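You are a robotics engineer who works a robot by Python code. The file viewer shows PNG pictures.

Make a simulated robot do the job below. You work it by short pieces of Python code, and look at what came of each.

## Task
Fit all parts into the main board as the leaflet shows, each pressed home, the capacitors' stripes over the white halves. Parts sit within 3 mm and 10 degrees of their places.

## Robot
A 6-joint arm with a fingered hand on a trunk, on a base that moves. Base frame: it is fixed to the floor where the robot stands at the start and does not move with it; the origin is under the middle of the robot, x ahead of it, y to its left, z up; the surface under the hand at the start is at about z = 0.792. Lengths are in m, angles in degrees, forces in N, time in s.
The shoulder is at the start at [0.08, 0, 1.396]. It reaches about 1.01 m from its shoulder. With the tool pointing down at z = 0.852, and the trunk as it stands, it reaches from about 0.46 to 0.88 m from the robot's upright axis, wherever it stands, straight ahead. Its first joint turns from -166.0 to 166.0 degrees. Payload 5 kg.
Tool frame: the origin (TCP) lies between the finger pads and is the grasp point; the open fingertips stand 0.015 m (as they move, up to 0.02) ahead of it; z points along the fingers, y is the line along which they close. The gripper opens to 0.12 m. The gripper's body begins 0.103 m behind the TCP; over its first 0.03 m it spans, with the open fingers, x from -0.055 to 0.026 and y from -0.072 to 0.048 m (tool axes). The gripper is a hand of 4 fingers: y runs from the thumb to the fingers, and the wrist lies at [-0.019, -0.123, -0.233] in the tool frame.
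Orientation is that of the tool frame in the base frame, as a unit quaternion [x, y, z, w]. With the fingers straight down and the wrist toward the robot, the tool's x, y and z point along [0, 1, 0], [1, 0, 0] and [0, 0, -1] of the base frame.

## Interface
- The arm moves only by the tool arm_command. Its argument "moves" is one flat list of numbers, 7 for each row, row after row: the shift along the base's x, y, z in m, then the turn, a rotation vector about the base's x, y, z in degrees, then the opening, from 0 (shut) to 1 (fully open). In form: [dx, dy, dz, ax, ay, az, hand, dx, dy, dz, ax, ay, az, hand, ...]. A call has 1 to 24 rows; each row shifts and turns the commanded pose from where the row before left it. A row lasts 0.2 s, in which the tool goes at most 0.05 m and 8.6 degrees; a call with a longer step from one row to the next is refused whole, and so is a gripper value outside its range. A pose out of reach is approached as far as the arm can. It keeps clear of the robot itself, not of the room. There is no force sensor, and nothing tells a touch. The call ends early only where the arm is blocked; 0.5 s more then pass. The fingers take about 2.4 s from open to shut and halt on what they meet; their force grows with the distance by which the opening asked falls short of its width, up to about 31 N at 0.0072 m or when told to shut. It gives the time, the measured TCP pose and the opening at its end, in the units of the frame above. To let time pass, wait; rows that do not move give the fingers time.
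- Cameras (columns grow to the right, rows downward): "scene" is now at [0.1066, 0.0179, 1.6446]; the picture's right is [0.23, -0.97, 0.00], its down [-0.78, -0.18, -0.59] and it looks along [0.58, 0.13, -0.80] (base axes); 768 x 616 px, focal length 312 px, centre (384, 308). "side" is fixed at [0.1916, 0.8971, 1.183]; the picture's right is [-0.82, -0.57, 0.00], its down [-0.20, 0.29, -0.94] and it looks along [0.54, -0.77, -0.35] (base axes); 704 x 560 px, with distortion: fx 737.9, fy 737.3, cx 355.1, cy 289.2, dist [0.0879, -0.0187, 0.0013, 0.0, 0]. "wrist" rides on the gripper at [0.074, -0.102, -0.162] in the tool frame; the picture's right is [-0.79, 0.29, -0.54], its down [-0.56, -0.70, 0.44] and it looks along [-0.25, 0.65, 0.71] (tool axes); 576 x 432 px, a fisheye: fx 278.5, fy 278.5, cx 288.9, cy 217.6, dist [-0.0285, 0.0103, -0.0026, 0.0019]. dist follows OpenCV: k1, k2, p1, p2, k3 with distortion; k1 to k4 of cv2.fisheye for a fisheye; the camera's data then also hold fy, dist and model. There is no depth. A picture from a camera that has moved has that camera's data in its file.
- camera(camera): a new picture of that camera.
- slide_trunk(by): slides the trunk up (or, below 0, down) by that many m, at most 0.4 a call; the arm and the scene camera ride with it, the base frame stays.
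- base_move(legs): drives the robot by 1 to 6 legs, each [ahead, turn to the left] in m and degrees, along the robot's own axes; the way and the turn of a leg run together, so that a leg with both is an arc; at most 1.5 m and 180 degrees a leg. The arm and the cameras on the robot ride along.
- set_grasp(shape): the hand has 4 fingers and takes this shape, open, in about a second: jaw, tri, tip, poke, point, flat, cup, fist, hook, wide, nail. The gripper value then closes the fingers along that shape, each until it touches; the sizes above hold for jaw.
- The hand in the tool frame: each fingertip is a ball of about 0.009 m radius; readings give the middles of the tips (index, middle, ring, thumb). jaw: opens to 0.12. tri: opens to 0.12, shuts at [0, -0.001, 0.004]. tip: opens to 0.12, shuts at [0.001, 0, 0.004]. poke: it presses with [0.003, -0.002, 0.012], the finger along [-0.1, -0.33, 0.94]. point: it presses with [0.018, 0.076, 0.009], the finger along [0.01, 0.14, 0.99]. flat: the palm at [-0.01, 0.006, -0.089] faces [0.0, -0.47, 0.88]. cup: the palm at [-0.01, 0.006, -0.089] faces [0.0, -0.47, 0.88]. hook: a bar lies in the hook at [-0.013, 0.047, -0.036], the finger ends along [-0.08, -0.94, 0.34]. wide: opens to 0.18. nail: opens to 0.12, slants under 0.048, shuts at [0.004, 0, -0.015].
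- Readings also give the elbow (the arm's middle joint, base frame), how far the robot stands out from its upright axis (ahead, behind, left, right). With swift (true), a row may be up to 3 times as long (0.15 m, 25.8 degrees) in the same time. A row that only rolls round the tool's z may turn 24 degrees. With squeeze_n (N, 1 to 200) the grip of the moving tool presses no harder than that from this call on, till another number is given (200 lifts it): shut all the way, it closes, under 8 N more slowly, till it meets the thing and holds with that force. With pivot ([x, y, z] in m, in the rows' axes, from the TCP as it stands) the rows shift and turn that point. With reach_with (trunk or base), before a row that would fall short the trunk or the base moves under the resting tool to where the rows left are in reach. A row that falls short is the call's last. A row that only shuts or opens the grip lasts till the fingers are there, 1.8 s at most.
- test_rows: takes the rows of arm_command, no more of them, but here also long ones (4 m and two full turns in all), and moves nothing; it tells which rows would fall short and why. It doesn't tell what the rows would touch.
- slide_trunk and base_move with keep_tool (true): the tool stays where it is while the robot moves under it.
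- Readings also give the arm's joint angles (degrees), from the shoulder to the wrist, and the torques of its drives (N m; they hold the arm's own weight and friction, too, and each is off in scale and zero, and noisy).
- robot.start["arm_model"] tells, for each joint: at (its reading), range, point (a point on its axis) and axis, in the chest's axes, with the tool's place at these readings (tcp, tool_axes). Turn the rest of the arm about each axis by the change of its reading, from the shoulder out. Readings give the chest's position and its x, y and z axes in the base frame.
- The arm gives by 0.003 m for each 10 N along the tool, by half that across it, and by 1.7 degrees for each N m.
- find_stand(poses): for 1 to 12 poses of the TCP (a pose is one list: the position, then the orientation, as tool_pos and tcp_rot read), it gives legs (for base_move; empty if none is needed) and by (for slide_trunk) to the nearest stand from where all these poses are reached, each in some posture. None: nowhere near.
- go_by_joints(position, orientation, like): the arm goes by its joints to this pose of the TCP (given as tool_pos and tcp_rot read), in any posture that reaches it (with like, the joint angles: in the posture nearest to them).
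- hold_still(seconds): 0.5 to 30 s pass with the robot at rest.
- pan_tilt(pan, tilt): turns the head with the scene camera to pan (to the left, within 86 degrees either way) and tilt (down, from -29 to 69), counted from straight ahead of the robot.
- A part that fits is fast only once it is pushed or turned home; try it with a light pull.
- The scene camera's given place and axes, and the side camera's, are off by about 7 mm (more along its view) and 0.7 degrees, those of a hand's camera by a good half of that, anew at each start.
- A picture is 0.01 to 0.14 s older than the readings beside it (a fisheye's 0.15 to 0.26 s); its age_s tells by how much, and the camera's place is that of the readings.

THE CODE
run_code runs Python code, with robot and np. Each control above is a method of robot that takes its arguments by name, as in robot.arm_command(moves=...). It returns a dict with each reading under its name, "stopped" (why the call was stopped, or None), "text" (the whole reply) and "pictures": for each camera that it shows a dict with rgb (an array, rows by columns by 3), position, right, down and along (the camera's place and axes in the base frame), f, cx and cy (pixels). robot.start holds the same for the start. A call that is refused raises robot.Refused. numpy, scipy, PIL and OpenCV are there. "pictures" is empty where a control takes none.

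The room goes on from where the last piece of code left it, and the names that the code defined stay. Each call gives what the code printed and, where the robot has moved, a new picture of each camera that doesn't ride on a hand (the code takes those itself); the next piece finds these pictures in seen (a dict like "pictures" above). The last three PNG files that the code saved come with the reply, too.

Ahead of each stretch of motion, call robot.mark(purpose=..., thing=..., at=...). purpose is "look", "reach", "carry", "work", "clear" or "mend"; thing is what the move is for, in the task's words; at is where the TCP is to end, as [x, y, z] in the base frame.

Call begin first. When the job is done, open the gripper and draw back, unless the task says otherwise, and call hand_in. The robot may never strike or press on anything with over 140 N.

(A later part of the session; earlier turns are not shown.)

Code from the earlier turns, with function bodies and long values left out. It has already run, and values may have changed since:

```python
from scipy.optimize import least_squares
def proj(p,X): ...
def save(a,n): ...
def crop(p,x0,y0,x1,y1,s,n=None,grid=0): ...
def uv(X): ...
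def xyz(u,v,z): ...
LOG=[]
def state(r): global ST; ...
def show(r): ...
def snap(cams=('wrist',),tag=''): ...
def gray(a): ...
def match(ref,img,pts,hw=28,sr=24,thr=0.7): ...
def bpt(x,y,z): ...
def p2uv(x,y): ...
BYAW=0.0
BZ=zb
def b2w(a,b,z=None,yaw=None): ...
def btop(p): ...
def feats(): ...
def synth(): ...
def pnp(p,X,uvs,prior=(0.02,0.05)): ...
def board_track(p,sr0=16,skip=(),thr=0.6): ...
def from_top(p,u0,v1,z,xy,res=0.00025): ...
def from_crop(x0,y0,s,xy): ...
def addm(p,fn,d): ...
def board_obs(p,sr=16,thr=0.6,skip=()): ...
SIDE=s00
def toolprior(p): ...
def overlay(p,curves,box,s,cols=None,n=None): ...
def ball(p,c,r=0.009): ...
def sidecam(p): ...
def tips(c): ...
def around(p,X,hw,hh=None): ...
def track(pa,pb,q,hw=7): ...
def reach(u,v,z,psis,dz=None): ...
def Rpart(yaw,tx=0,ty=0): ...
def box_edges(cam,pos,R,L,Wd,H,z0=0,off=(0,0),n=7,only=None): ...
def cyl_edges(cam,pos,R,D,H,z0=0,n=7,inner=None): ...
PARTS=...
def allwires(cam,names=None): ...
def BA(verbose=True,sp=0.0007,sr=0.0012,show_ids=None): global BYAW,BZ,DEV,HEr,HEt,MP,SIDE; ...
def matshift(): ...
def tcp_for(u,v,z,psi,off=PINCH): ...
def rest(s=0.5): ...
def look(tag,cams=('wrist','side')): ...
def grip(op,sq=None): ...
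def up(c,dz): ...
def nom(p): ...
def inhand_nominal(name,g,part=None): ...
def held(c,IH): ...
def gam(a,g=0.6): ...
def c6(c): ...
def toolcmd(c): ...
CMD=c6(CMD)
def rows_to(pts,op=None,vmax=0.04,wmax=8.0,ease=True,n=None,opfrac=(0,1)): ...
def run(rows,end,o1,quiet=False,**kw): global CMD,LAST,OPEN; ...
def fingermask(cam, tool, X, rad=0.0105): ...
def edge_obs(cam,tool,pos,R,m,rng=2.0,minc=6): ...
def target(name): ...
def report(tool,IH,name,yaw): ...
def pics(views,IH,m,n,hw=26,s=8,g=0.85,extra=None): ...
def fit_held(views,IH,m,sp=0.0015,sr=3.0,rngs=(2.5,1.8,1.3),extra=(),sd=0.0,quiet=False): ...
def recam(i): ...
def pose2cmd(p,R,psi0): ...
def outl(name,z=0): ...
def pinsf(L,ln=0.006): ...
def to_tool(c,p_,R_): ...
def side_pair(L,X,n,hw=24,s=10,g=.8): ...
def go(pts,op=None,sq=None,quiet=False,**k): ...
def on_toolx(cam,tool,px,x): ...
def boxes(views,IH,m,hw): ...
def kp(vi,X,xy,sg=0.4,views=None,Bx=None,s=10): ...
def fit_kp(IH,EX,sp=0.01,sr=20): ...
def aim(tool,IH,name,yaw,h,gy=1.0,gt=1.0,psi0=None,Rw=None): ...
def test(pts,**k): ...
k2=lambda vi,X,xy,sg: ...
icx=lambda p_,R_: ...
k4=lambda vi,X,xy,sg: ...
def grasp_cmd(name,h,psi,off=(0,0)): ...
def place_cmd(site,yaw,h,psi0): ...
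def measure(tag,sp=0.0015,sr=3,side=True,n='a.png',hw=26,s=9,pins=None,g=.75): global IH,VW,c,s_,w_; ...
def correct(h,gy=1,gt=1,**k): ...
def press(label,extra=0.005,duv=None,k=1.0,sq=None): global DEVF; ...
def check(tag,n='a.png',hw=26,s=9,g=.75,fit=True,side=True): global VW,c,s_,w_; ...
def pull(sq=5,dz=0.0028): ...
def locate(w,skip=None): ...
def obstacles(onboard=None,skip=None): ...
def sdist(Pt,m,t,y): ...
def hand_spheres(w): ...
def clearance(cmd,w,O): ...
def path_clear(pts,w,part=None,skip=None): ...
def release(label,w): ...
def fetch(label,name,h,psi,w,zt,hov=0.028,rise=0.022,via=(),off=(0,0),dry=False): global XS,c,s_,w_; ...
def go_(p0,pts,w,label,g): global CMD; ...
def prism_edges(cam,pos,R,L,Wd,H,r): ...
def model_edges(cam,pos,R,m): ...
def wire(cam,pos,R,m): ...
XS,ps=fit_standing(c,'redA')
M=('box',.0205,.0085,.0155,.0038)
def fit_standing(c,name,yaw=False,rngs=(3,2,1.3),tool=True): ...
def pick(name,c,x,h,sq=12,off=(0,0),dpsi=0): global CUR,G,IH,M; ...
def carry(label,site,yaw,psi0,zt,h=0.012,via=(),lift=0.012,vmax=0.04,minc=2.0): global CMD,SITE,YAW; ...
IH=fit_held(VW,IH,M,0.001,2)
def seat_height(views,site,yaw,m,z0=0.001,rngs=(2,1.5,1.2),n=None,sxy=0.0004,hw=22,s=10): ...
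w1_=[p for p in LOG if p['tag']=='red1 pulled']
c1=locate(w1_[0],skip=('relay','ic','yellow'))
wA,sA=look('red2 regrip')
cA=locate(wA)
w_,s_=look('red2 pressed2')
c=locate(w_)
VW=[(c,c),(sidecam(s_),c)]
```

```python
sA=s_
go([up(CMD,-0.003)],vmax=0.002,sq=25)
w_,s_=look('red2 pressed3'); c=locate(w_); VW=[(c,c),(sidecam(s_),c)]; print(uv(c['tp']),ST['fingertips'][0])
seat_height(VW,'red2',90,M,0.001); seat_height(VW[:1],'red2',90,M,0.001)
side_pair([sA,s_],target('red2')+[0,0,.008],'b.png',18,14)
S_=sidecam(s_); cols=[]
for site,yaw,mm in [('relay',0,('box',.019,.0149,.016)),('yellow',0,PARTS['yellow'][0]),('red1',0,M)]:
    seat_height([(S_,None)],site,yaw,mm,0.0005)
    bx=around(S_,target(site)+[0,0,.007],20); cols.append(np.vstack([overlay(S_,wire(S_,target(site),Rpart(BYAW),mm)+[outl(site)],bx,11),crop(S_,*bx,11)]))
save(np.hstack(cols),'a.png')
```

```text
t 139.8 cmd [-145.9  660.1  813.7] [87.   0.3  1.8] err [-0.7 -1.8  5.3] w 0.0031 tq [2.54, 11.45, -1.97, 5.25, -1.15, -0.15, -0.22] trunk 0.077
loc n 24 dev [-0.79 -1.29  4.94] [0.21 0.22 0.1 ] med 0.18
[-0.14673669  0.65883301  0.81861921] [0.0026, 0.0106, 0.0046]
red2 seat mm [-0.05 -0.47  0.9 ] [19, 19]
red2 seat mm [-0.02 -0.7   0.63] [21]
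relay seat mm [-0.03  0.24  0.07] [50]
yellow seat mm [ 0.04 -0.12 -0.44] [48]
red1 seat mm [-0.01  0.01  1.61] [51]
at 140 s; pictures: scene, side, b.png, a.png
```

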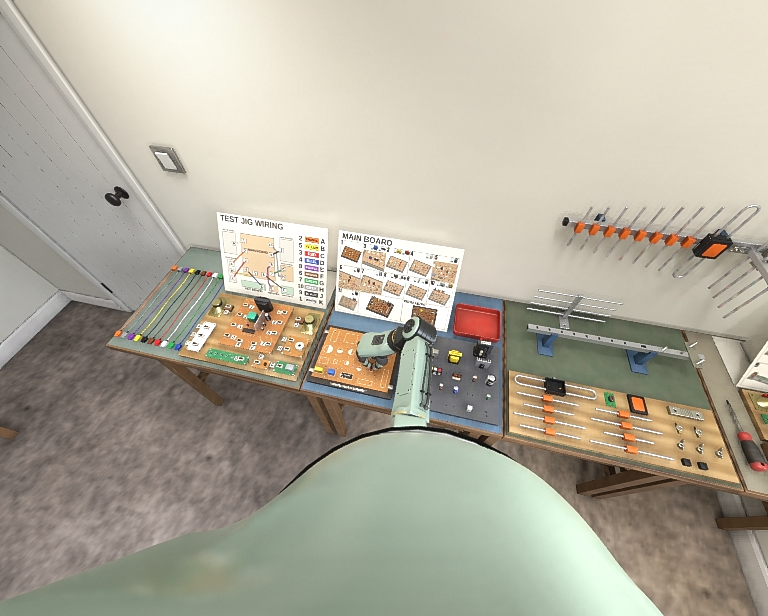

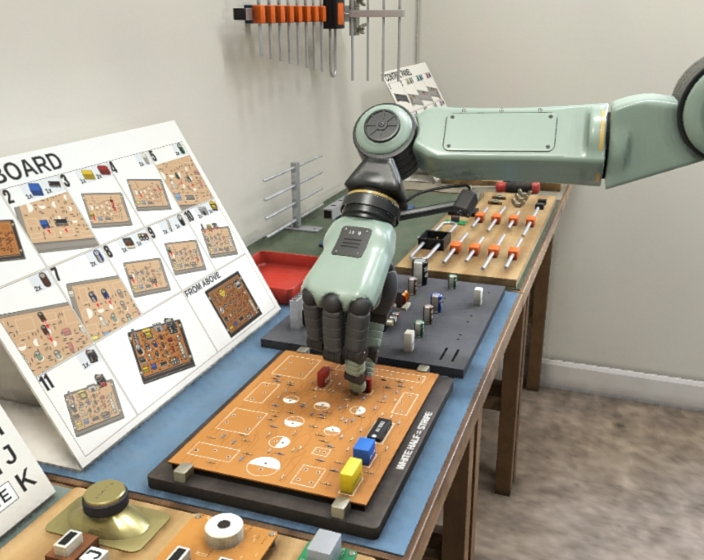

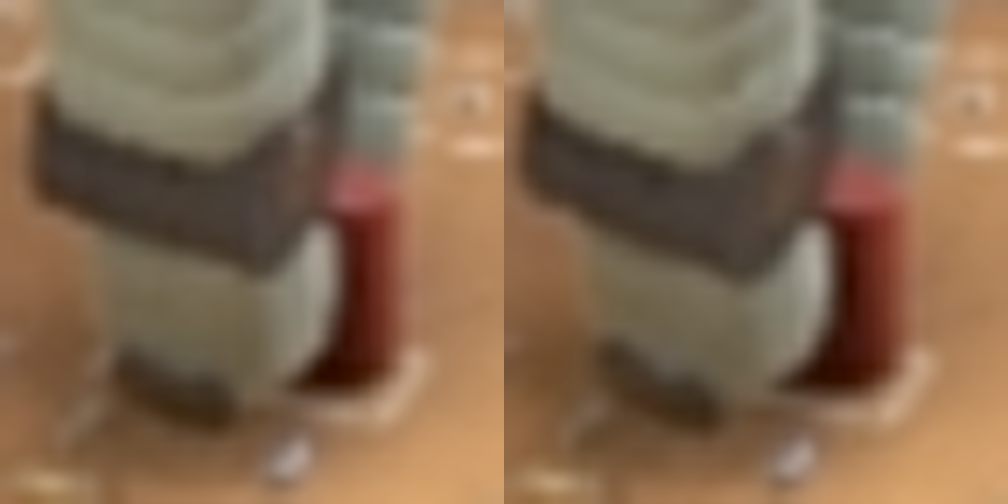

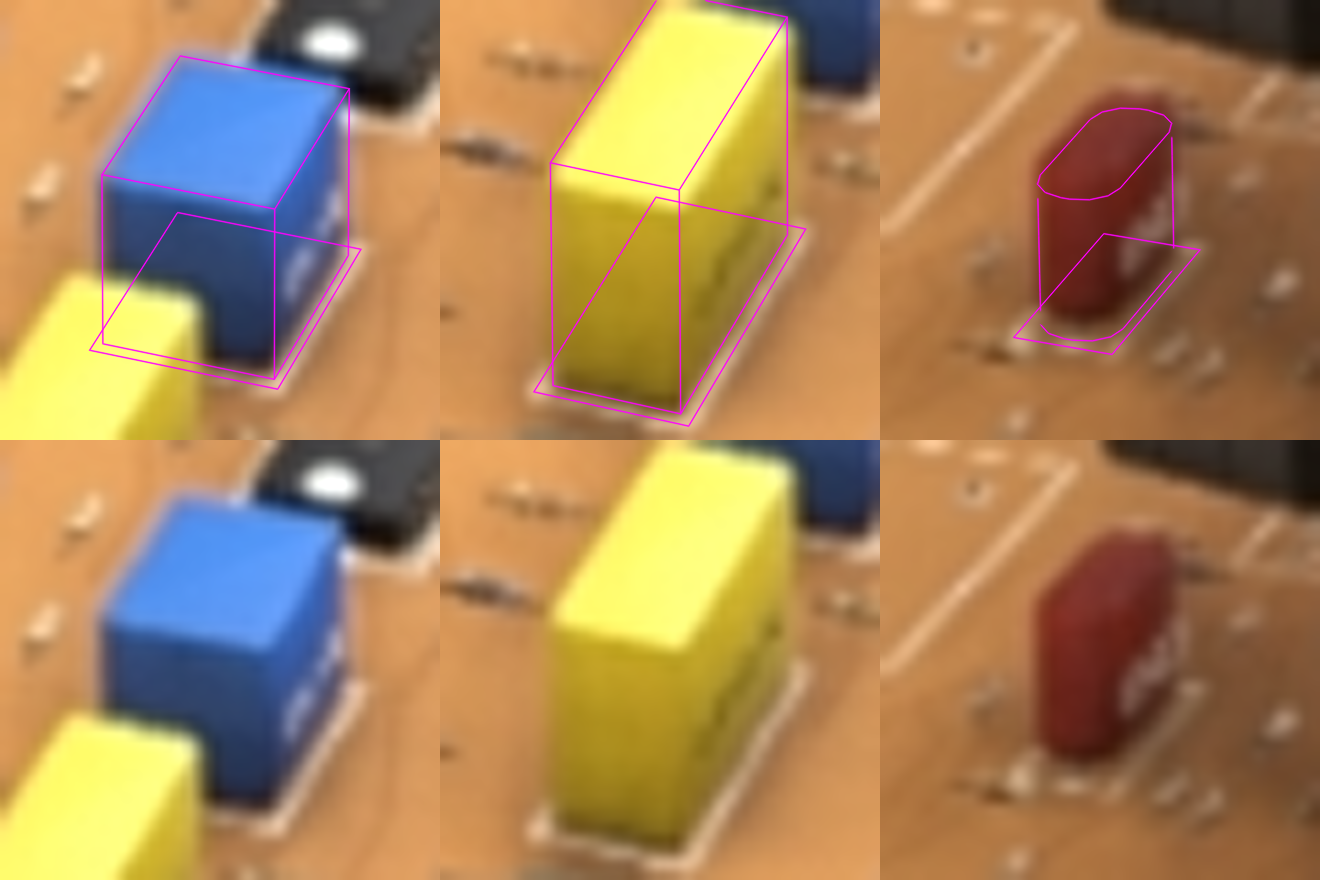

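```python
go([up(CMD,0.0072)],vmax=0.004,quiet=True)
release('red capacitor',0.017)
FT=np.array([0.003,0.0112,0.015])
def toppress(label,site,H,psi,extra=0.0075,first=False,zt=None,dev=(-0.0008,-0.0012,-0.0018),m=None,yaw=0,z0=0.0005):
    global w_,s_,c
    t=uv(target(site)); g=c6(tcp_for(t[0],t[1],BZ+H,psi,FT)); g[:3]-=dev
    z=max(g[2]+0.008,zt or 0); a=CMD.copy(); a[2]=max(z,a[2]); b=g.copy(); b[2]=a[2]
    robot.mark(purpose='mend',thing=label,at=xyz(*g[:3]).tolist())
    print('clear',path_clear([a,b],0.0,skip=CUR if first else None))
    if first: go([a],vmax=0.012,ease=False,quiet=True); go([b],op=0,sq=25,quiet=True); grip(0)
    else: go([a,b],vmax=0.025,quiet=True)
    sA=snap(('side',),'before')
    go([up(g,0.002),up(g,-extra)],vmax=0.0035)
    w_,s_=look(site+' toppress'); c=locate(w_); print('tool z over part top',((uv(c['tp'])[2]-BZ-H)*1e3).round(1),ST['fingertips'][0])
    return sA,s_
sA,sB=toppress('red capacitor','red1',0.0164,87,first=True)
seat_height([(sidecam(s_),c)],'red1',0,M,0.001)
side_pair([sA,sB],target('red1')+[0,0,.010],'a.png',22,12)
save(gam(crop(w_,235,225,335,325,8),.75),'b.png')
```

```text
clear (np.float64(11.7), 'redA')
t 145.2 cmd [-134.3  703.8  843.9] [87.  0.  0.] err [-1.3 -3.4 -1.9] w 0.0 tq [2.36, 21.47, -2.06, 9.81, 0.84, -0.33, 0.06] trunk 0.077
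t 146.7 cmd [-134.3  703.8  828.4] [87.  0.  0.] err [-2.2 -3.5  5.8] w 0.0 tq [3.62, 13.36, -2.01, 5.3, -1.86, 0.2, -0.36] trunk 0.077
loc n 23 dev [-1.74 -1.68  6.64] [0.25 0.33 0.13] med 0.19
tool z over part top 15.9 [0.0024, 0.006, 0.0052]
red1 seat mm [-0.02  0.04  0.68] [40]
at 147 s; pictures: scene, side, a.png, b.png
```

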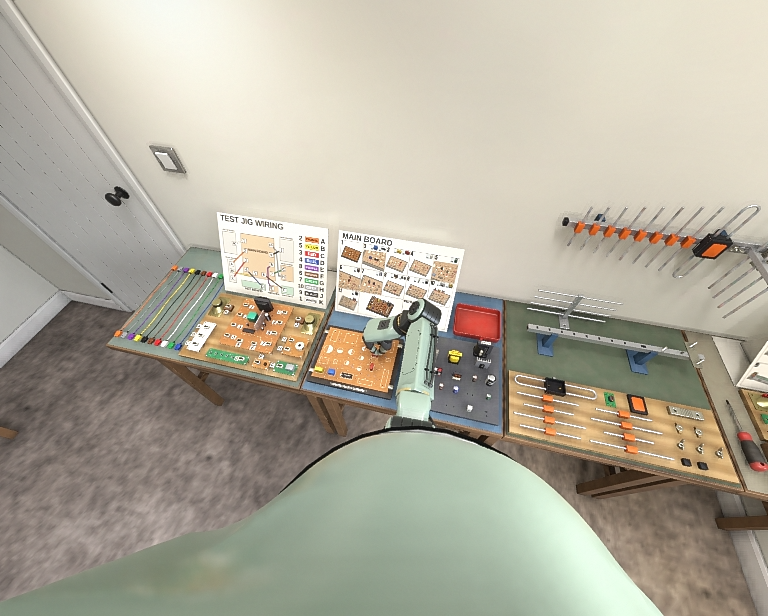

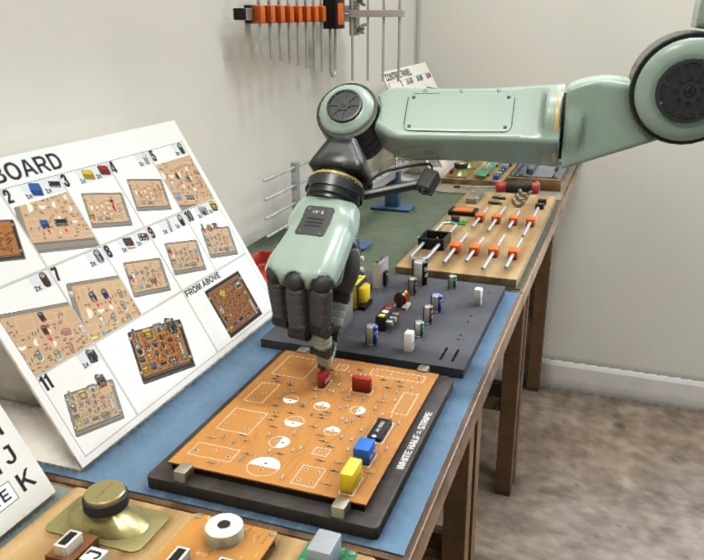

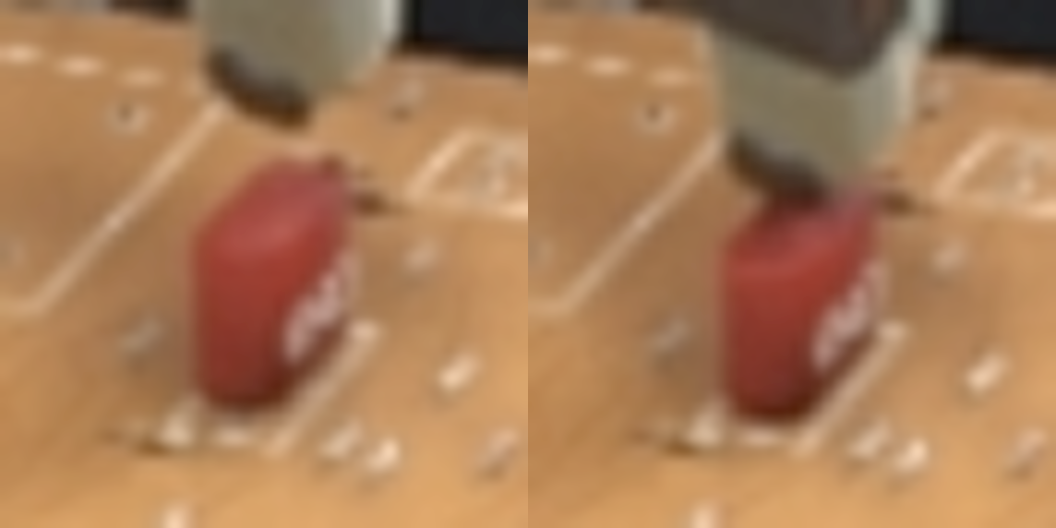

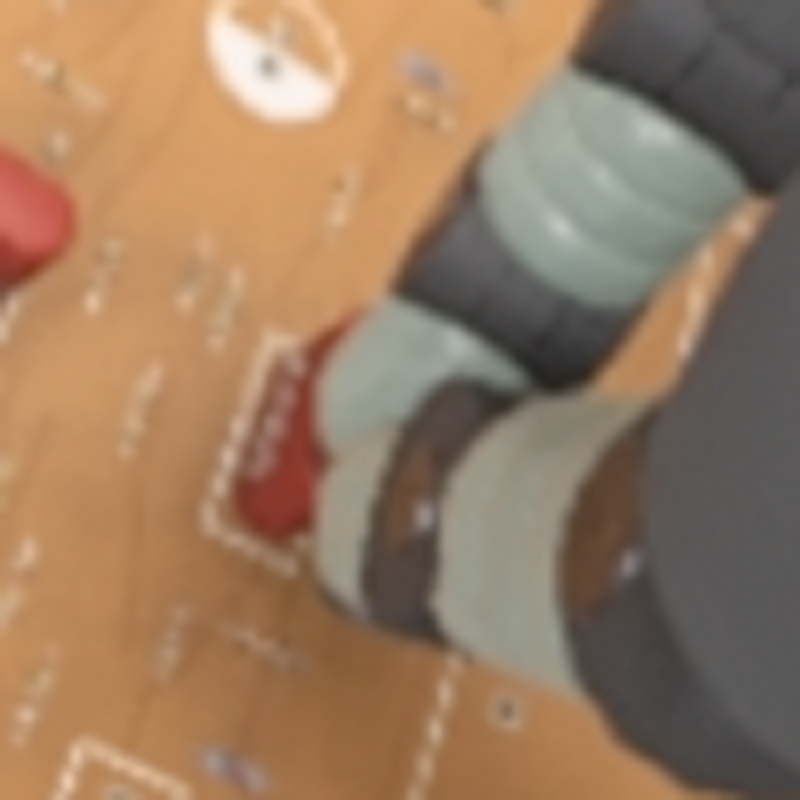

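```python
sA,sB=toppress('blue relay','relay',0.0155,70,extra=0.006,zt=0.845)
sC,sD=toppress('yellow capacitor','yellow',0.0192,70,extra=0.006,zt=0.844)
def pair(L,X,hw=22,s=12,g=.8):
    bx=around(SIDE,X,hw); return np.hstack([gam(crop(p,*bx,s),g) for p in L])
save(np.vstack([pair([sA,sB],target('relay')+[0,0,.008]),pair([sC,sD],target('yellow')+[0,0,.008])]),'a.png')
```

```text
clear (np.float64(-3.8), 'redA')
t 151.3 cmd [-254.5  610.2  829. ] [70.  0.  0.] err [-0.5 -2.4  4.8] w 0.0 tq [1.96, 10.49, -1.91, 6.41, -0.69, -0.03, -0.13] trunk 0.077
loc n 15 dev [-1.49 -1.72  4.15] [0.12 0.04 0.3 ] med 0.13
tool z over part top 15.0 [0.0023, 0.0052, 0.0052]
clear (np.float64(-3.7), 'relay')
t 154.9 cmd [-295.4  608.1  832.7] [70.  0.  0.] err [ 0.  -2.6  3.2] w 0.0 tq [3.32, 12.65, -1.84, 6.79, -0.88, 0.11, -0.25] trunk 0.077
loc n 16 dev [-1.29 -1.59  3.21] [0.1  0.06 0.23] med 0.16
tool z over part top 14.0 [0.0035, 0.0051, 0.0047]
at 156 s; pictures: scene, side, a.png
```

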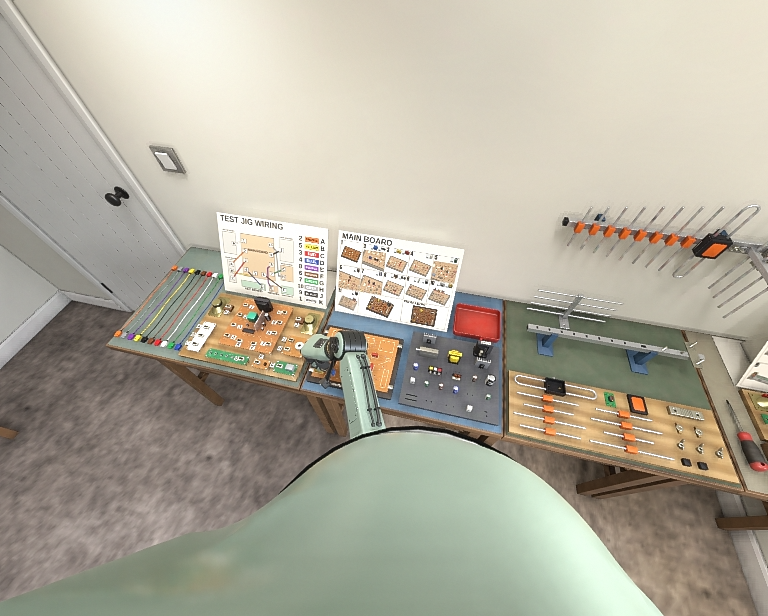

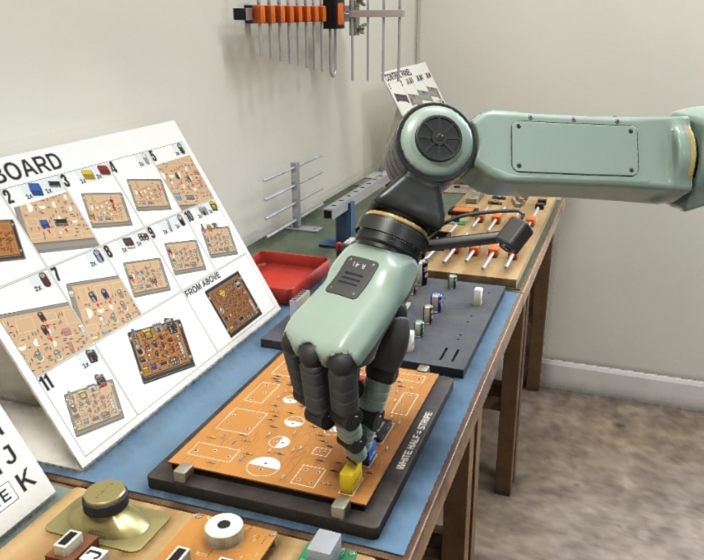

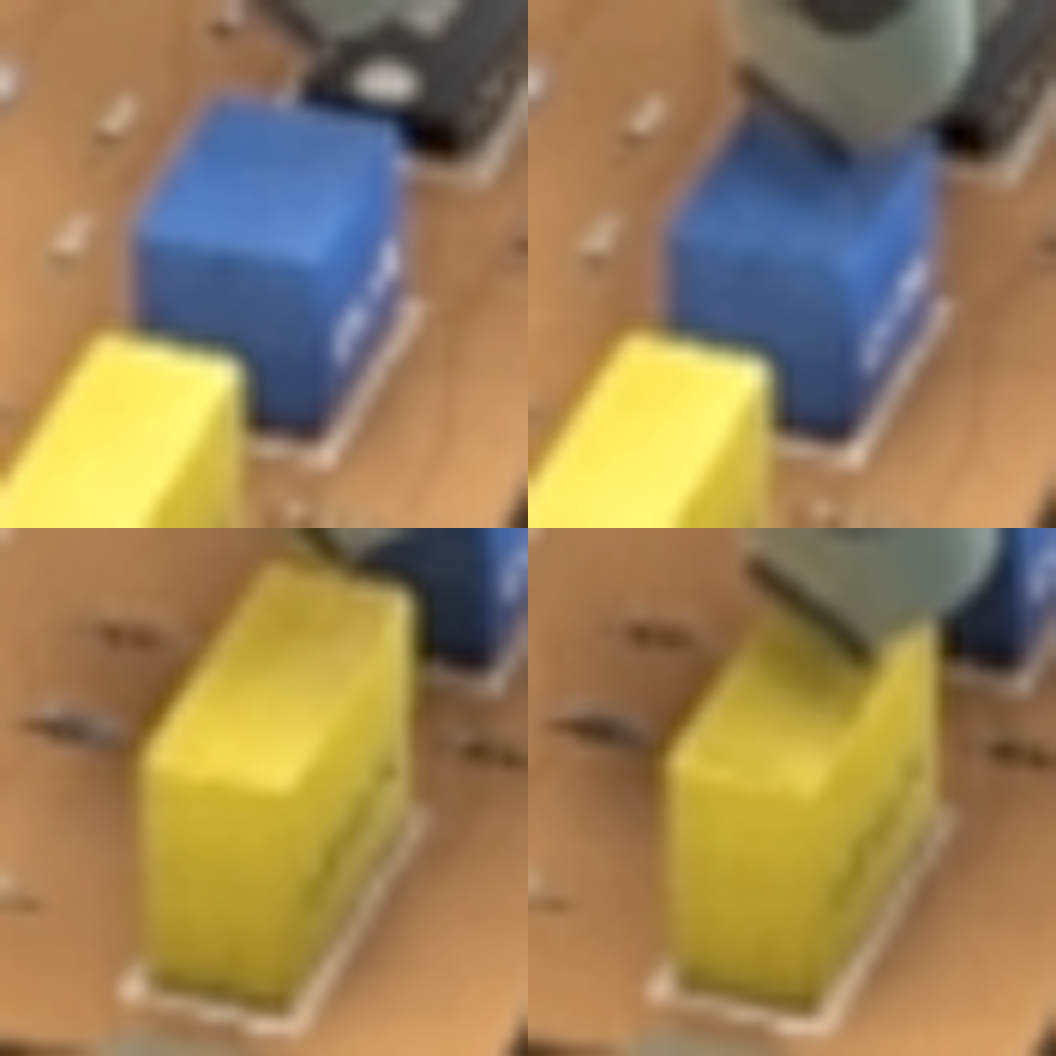

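```python
ZM=BZ-0.0101; STAND={}
for k,H in dict(whiteA=.025,whiteB=.025,greenA=.020,greenB=.020,brownA=.025,brownB=.025,blueA=.025,blueB=.025,big=.038,choke=.024,av=.019,tuner=.040,hsA=.041,hsB=.041,tr=.039,fb=.067).items():
    m_=list(PARTS[k][0]); m_[-1]=H; PARTS[k][0]=tuple(m_)
CUR='yellow'
ps=fetch('white resistor','whiteA',0.019,-4,0.020,0.856,rise=0.02)
pics([(c,c),(sidecam(s_),c)],to_tool(c,*ps),PARTS['whiteA'][0],'a.png',hw=24,s=10,g=.8)
```

```text
clear (np.float64(1.1), 'relay') at grasp (np.float64(0.0037706552561719824), 'blueA')
t 158.8 cmd [ -7.5 644.4 844.4] [-4.  0.  0.] err [ 0.1 -3.2 -1.6] w 0.0206 tq [1.96, 10.61, -1.97, 11.2, -0.66, 0.99, 0.11] trunk 0.077
loc n 41 dev [-0.15 -1.7  -0.87] [-0.06  0.04  0.06] med 0.06
whiteA stands off by mm [0.03 0.57] n 42
w 0.0206
at 159 s; pictures: scene, side, a.png
```

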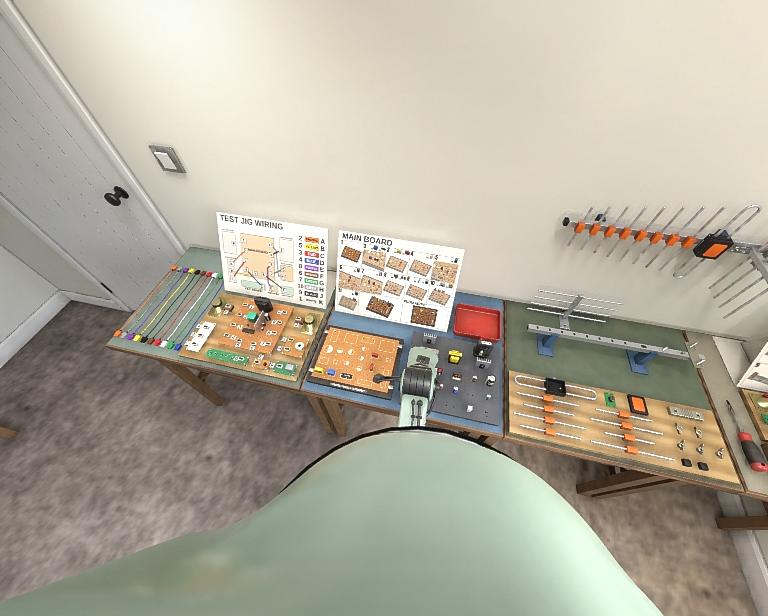

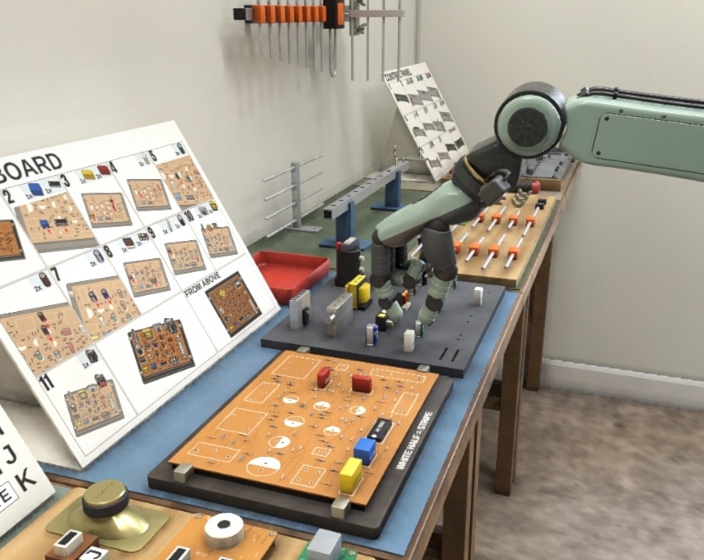

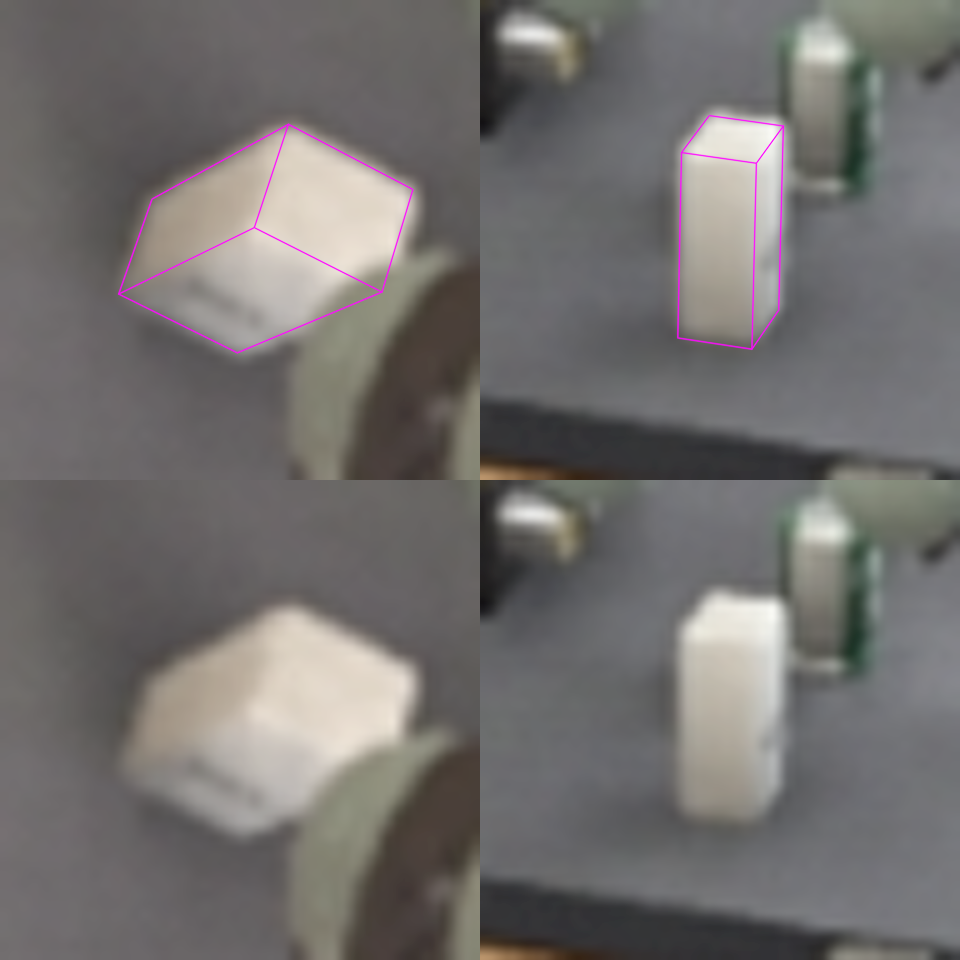

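```python
PINCH=np.array([0.0015,-0.0008,0.004]); DEVEST=np.array([-0.0009,-0.0013,-0.0015])
pick('whiteA',c,XS,0.019,sq=14)
carry('white resistor','white2',0,-4,0.852,h=0.0105)
WP=[(-.003,0),(.003,0)]
measure('white2 above',pins=WP,hw=24,s=10,g=.9)
```

```text
t 161.8 cmd [ -8.1 645.2 816.4] [-4.  0.  0.] err [ 0.7 -2.6 -2. ] w 0.0056 tq [2.51, 10.58, -1.91, 10.99, -0.64, 0.85, 0.04] trunk 0.077
clear (np.float64(8.9), 'blueA') seated (np.float64(0.030219112878943015), 'redA')
t 163.8 cmd [-98.  698.3 837.7] [-3.9  0.   0. ] err [-0.9 -2.4 -1.8] w 0.006 tq [2.63, 14.15, -1.89, 11.38, -0.83, 0.9, 0.02] trunk 0.077
loc n 38 dev [-1.13 -0.92 -1.76] [-0.    0.04 -0.05] med 0.08
w 0.006 [[0.0022, 0.009, 0.005], [0.0003, -0.013, 0.0031]]
fit: shift mm(tool) [-0.29 -1.07 -2.01] rot deg(tool) [ 4.  -0.9  0.3] dims  n/med [(18, 0.29), (30, 0.18)]
white2 foot off mm (u,v,z) [ 0.16 -1.95 12.3 ] yaw off -0.3 lean of axis to u,v deg [-0.6  4.1]
at 164 s; pictures: scene, side, a.png
```

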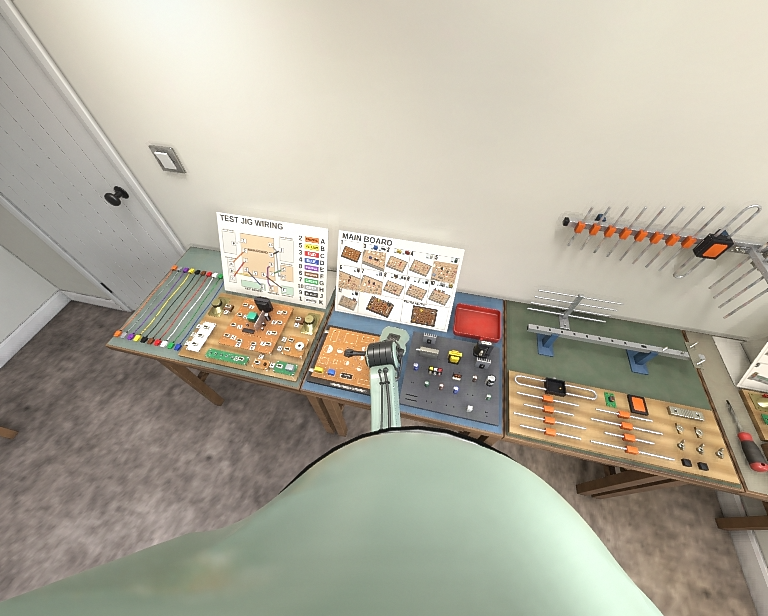

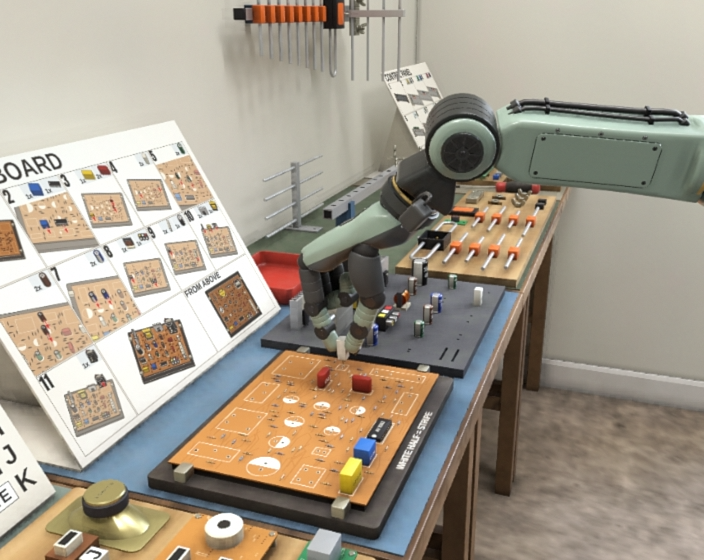

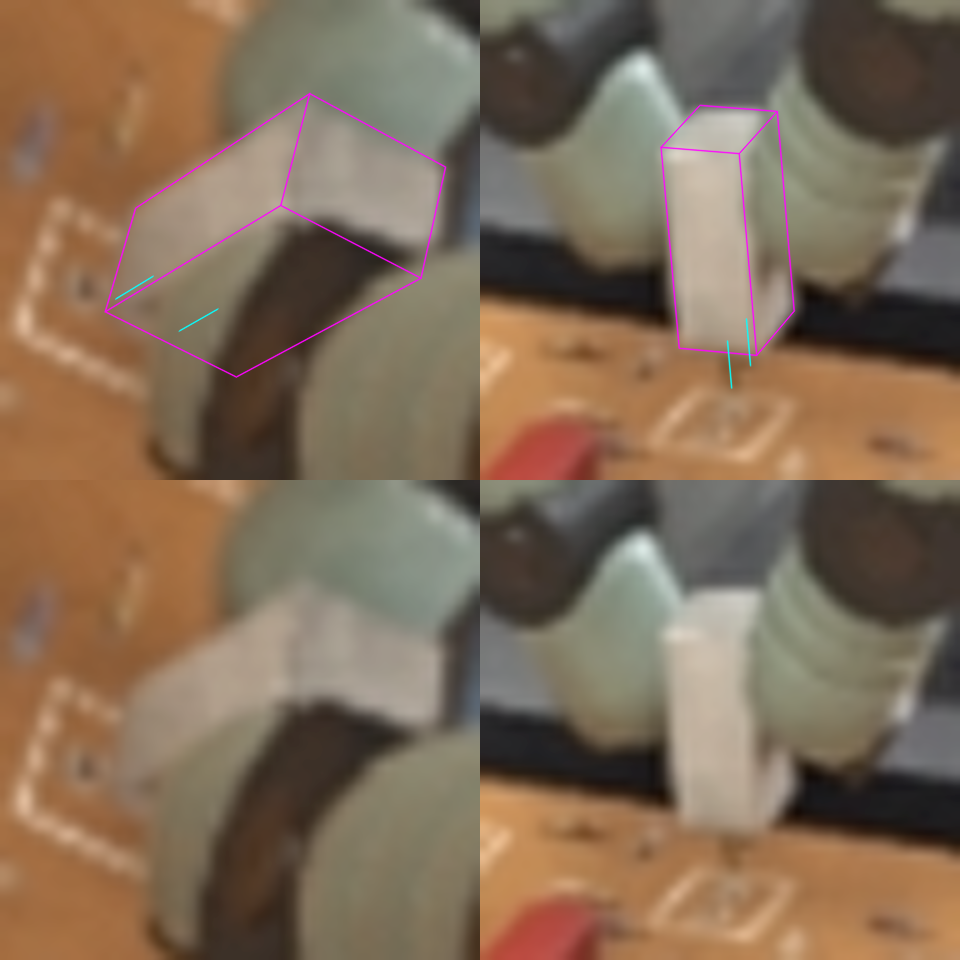

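```python
correct(0.008)
measure('white2 low',sp=0.0007,sr=1.5,pins=WP,hw=24,s=10,g=.9)
```

```text
t 165.2 cmd [-98.  698.8 833.5] [-3.5  4.1  0.6] err [-0.3 -3.  -1. ] w 0.0059 tq [2.09, 13.52, -1.98, 11.02, -1.02, 0.94, 0.08] trunk 0.077
loc n 38 dev [ 0.1  -1.45 -1.47] [-0.12 -0.14  0.03] med 0.08
w 0.006 [[0.0022, 0.009, 0.005], [0.0004, -0.0139, 0.0031]]
fit: shift mm(tool) [ 0.15 -0.2   0.14] rot deg(tool) [-0.1  1.8 -0.4] dims  n/med [(19, 0.29), (35, 0.22)]
white2 foot off mm (u,v,z) [ 0.61 -0.71  8.15] yaw off 0.7 lean of axis to u,v deg [ 1.5 -0.1]
at 166 s; pictures: scene, side, a.png
```

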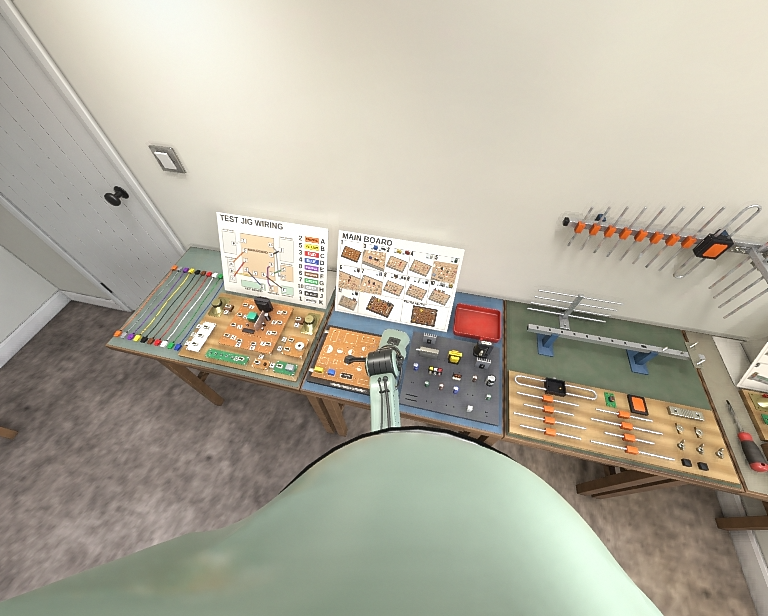

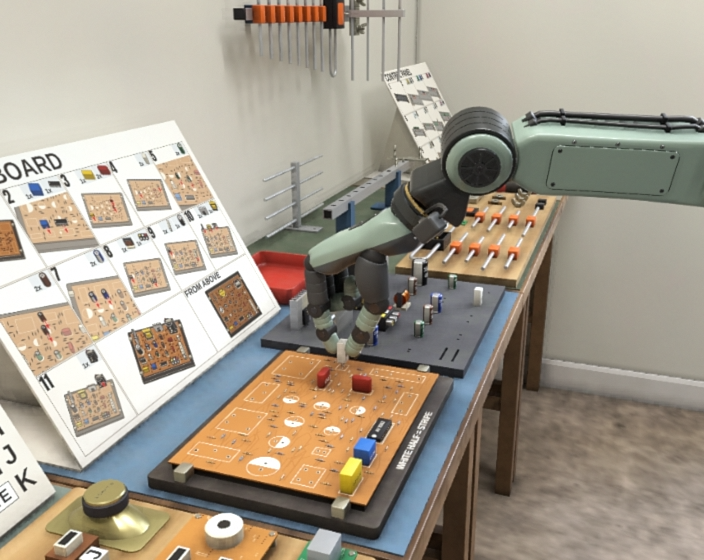

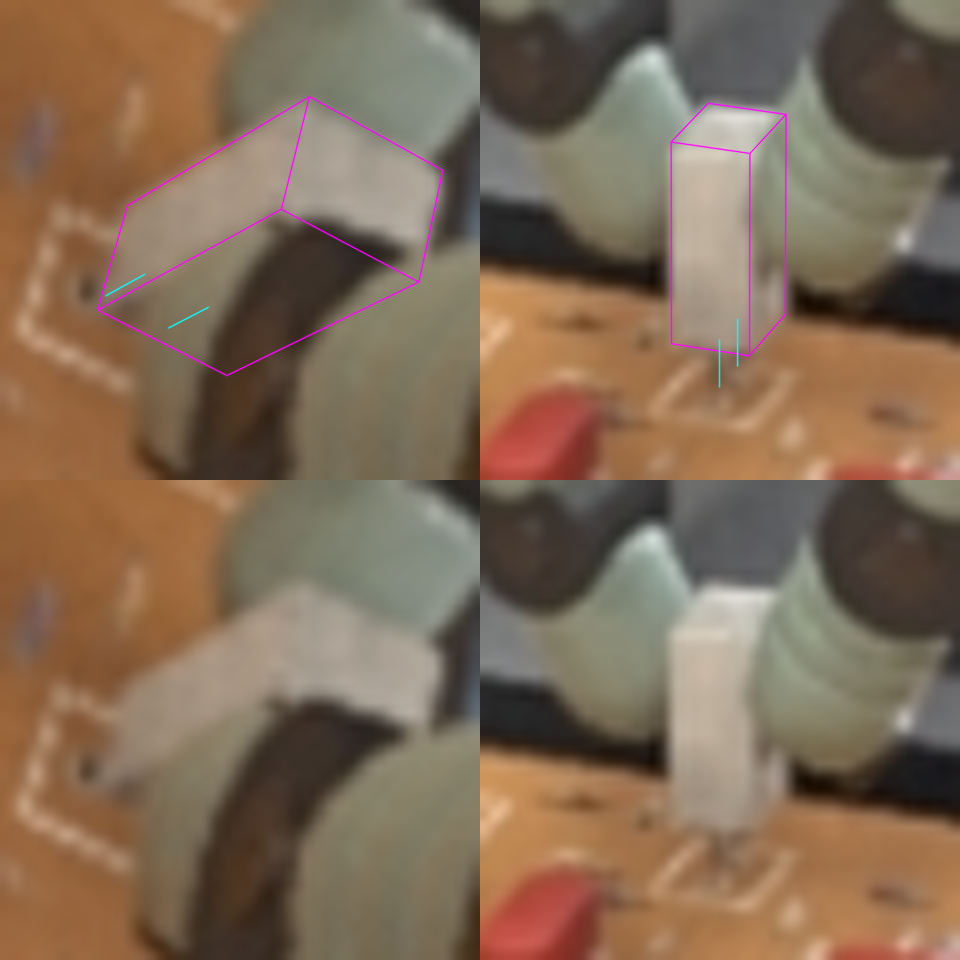

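```python
def check(tag,n='a.png',hw=24,s=10,side=True,z0=0.0005):
    global c,w_,s_,VW
    w_,s_=look(tag); c=locate(w_); VW=[(c,c),(sidecam(s_),c)]
    print('w',ST['width'],'load N ~',round((uv(c['tp'])[2]-CMD[2]-DEVF[2])/0.0003,1),'tool over board',round((uv(c['tp'])[2]-BZ)*1e3,1),'foot if unmoved',(uv(held(c,IH)[0]-target(SITE))*1e3).round(1))
    return seat_height(VW if side else VW[:1],SITE,YAW,M,z0,n=n,hw=hw,s=s)
press('white resistor',extra=0.0075,k=0.6,sq=20)
check('white2 pressed')
```

```text
t 167.6 cmd [-98.3 699.2 817.9] [-3.5  4.1  0.6] err [ 0.1 -1.5  5.7] w 0.0062 tq [0.48, 9.73, -1.84, 6.1, -0.02, 0.04, 0.05] trunk 0.077
loc n 36 dev [-0.26 -0.68  5.54] [ 0.16 -0.04 -0.11] med 0.07
w 0.0062 load N ~ 23.4 tool over board 20.7 foot if unmoved [-0.2  0.6 -0.5]
white2 seat mm [-0.93  0.07  1.9 ] [18, 26]
at 168 s; pictures: scene, side, a.png
```

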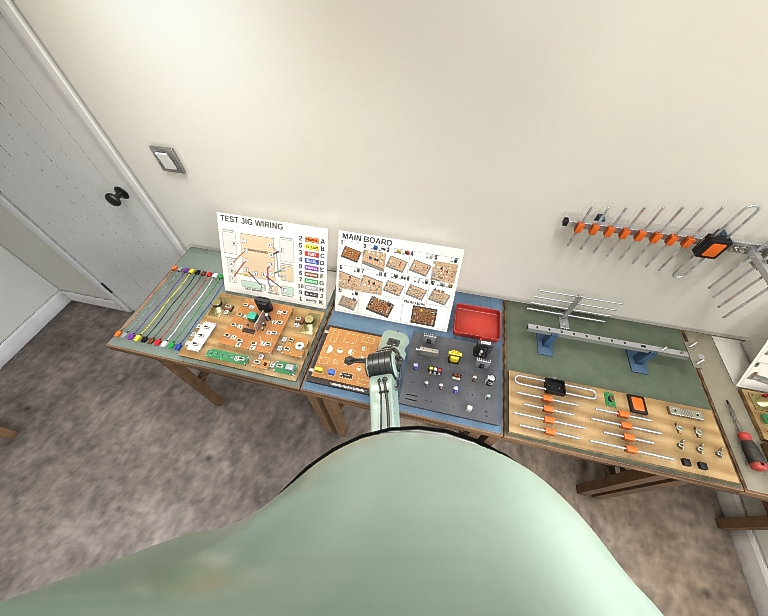

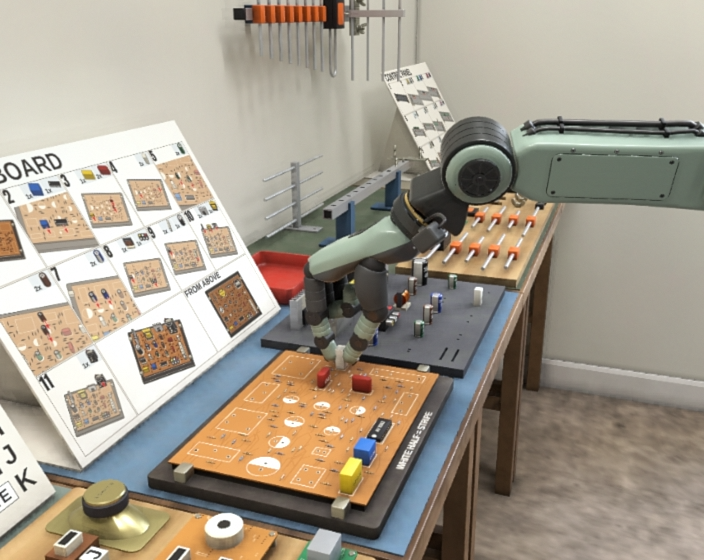

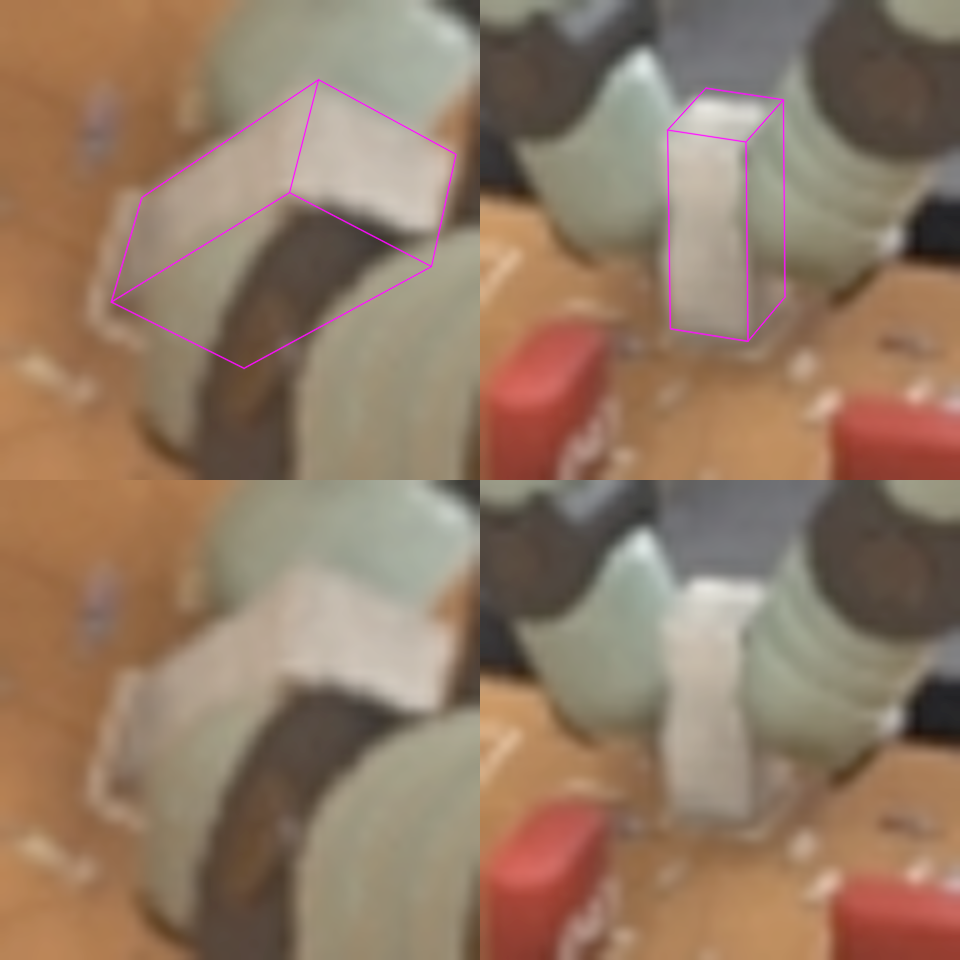

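```python
sA=s_
go([up(CMD,-0.0025)],vmax=0.002,sq=26); check('white2 pressed2',n=None); sB=s_
pull(); check('white2 pulled')
side_pair([sA,sB,s_],target('white2')+[0,0,.012],'b.png',18,12,g=1.0)
```

```text
t 169.0 cmd [-98.3 699.2 815.4] [-3.5  4.1  0.6] err [-0.3 -0.6  7.2] w 0.0053 tq [2.32, 8.26, -1.89, 4.79, -0.91, -0.54, -0.14] trunk 0.077
loc n 37 dev [-1.58 -0.69  7.66] [0.26 0.06 0.02] med 0.07
w 0.0052 load N ~ 30.4 tool over board 20.4 foot if unmoved [-1.5  0.6 -0.9]
white2 seat mm [-0.63  0.09  1.71] [16, 21]
t 171.2 cmd [-98.3 699.2 827.9] [-3.5  4.1  0.6] err [ 0.7 -2.5 -3.9] w 0.0053 tq [2.51, 15.85, -2.09, 12.52, -1.25, 1.41, 0.07] trunk 0.077
loc n 37 dev [-0.53 -0.99 -2.61] [-0.16 -0.15  0.03] med 0.08
w 0.0058 load N ~ -3.8 tool over board 22.6 foot if unmoved [-0.4  0.2  1.4]
white2 seat mm [-0.03  0.03  1.02] [26, 36]
at 172 s; pictures: scene, side, a.png, b.png
```

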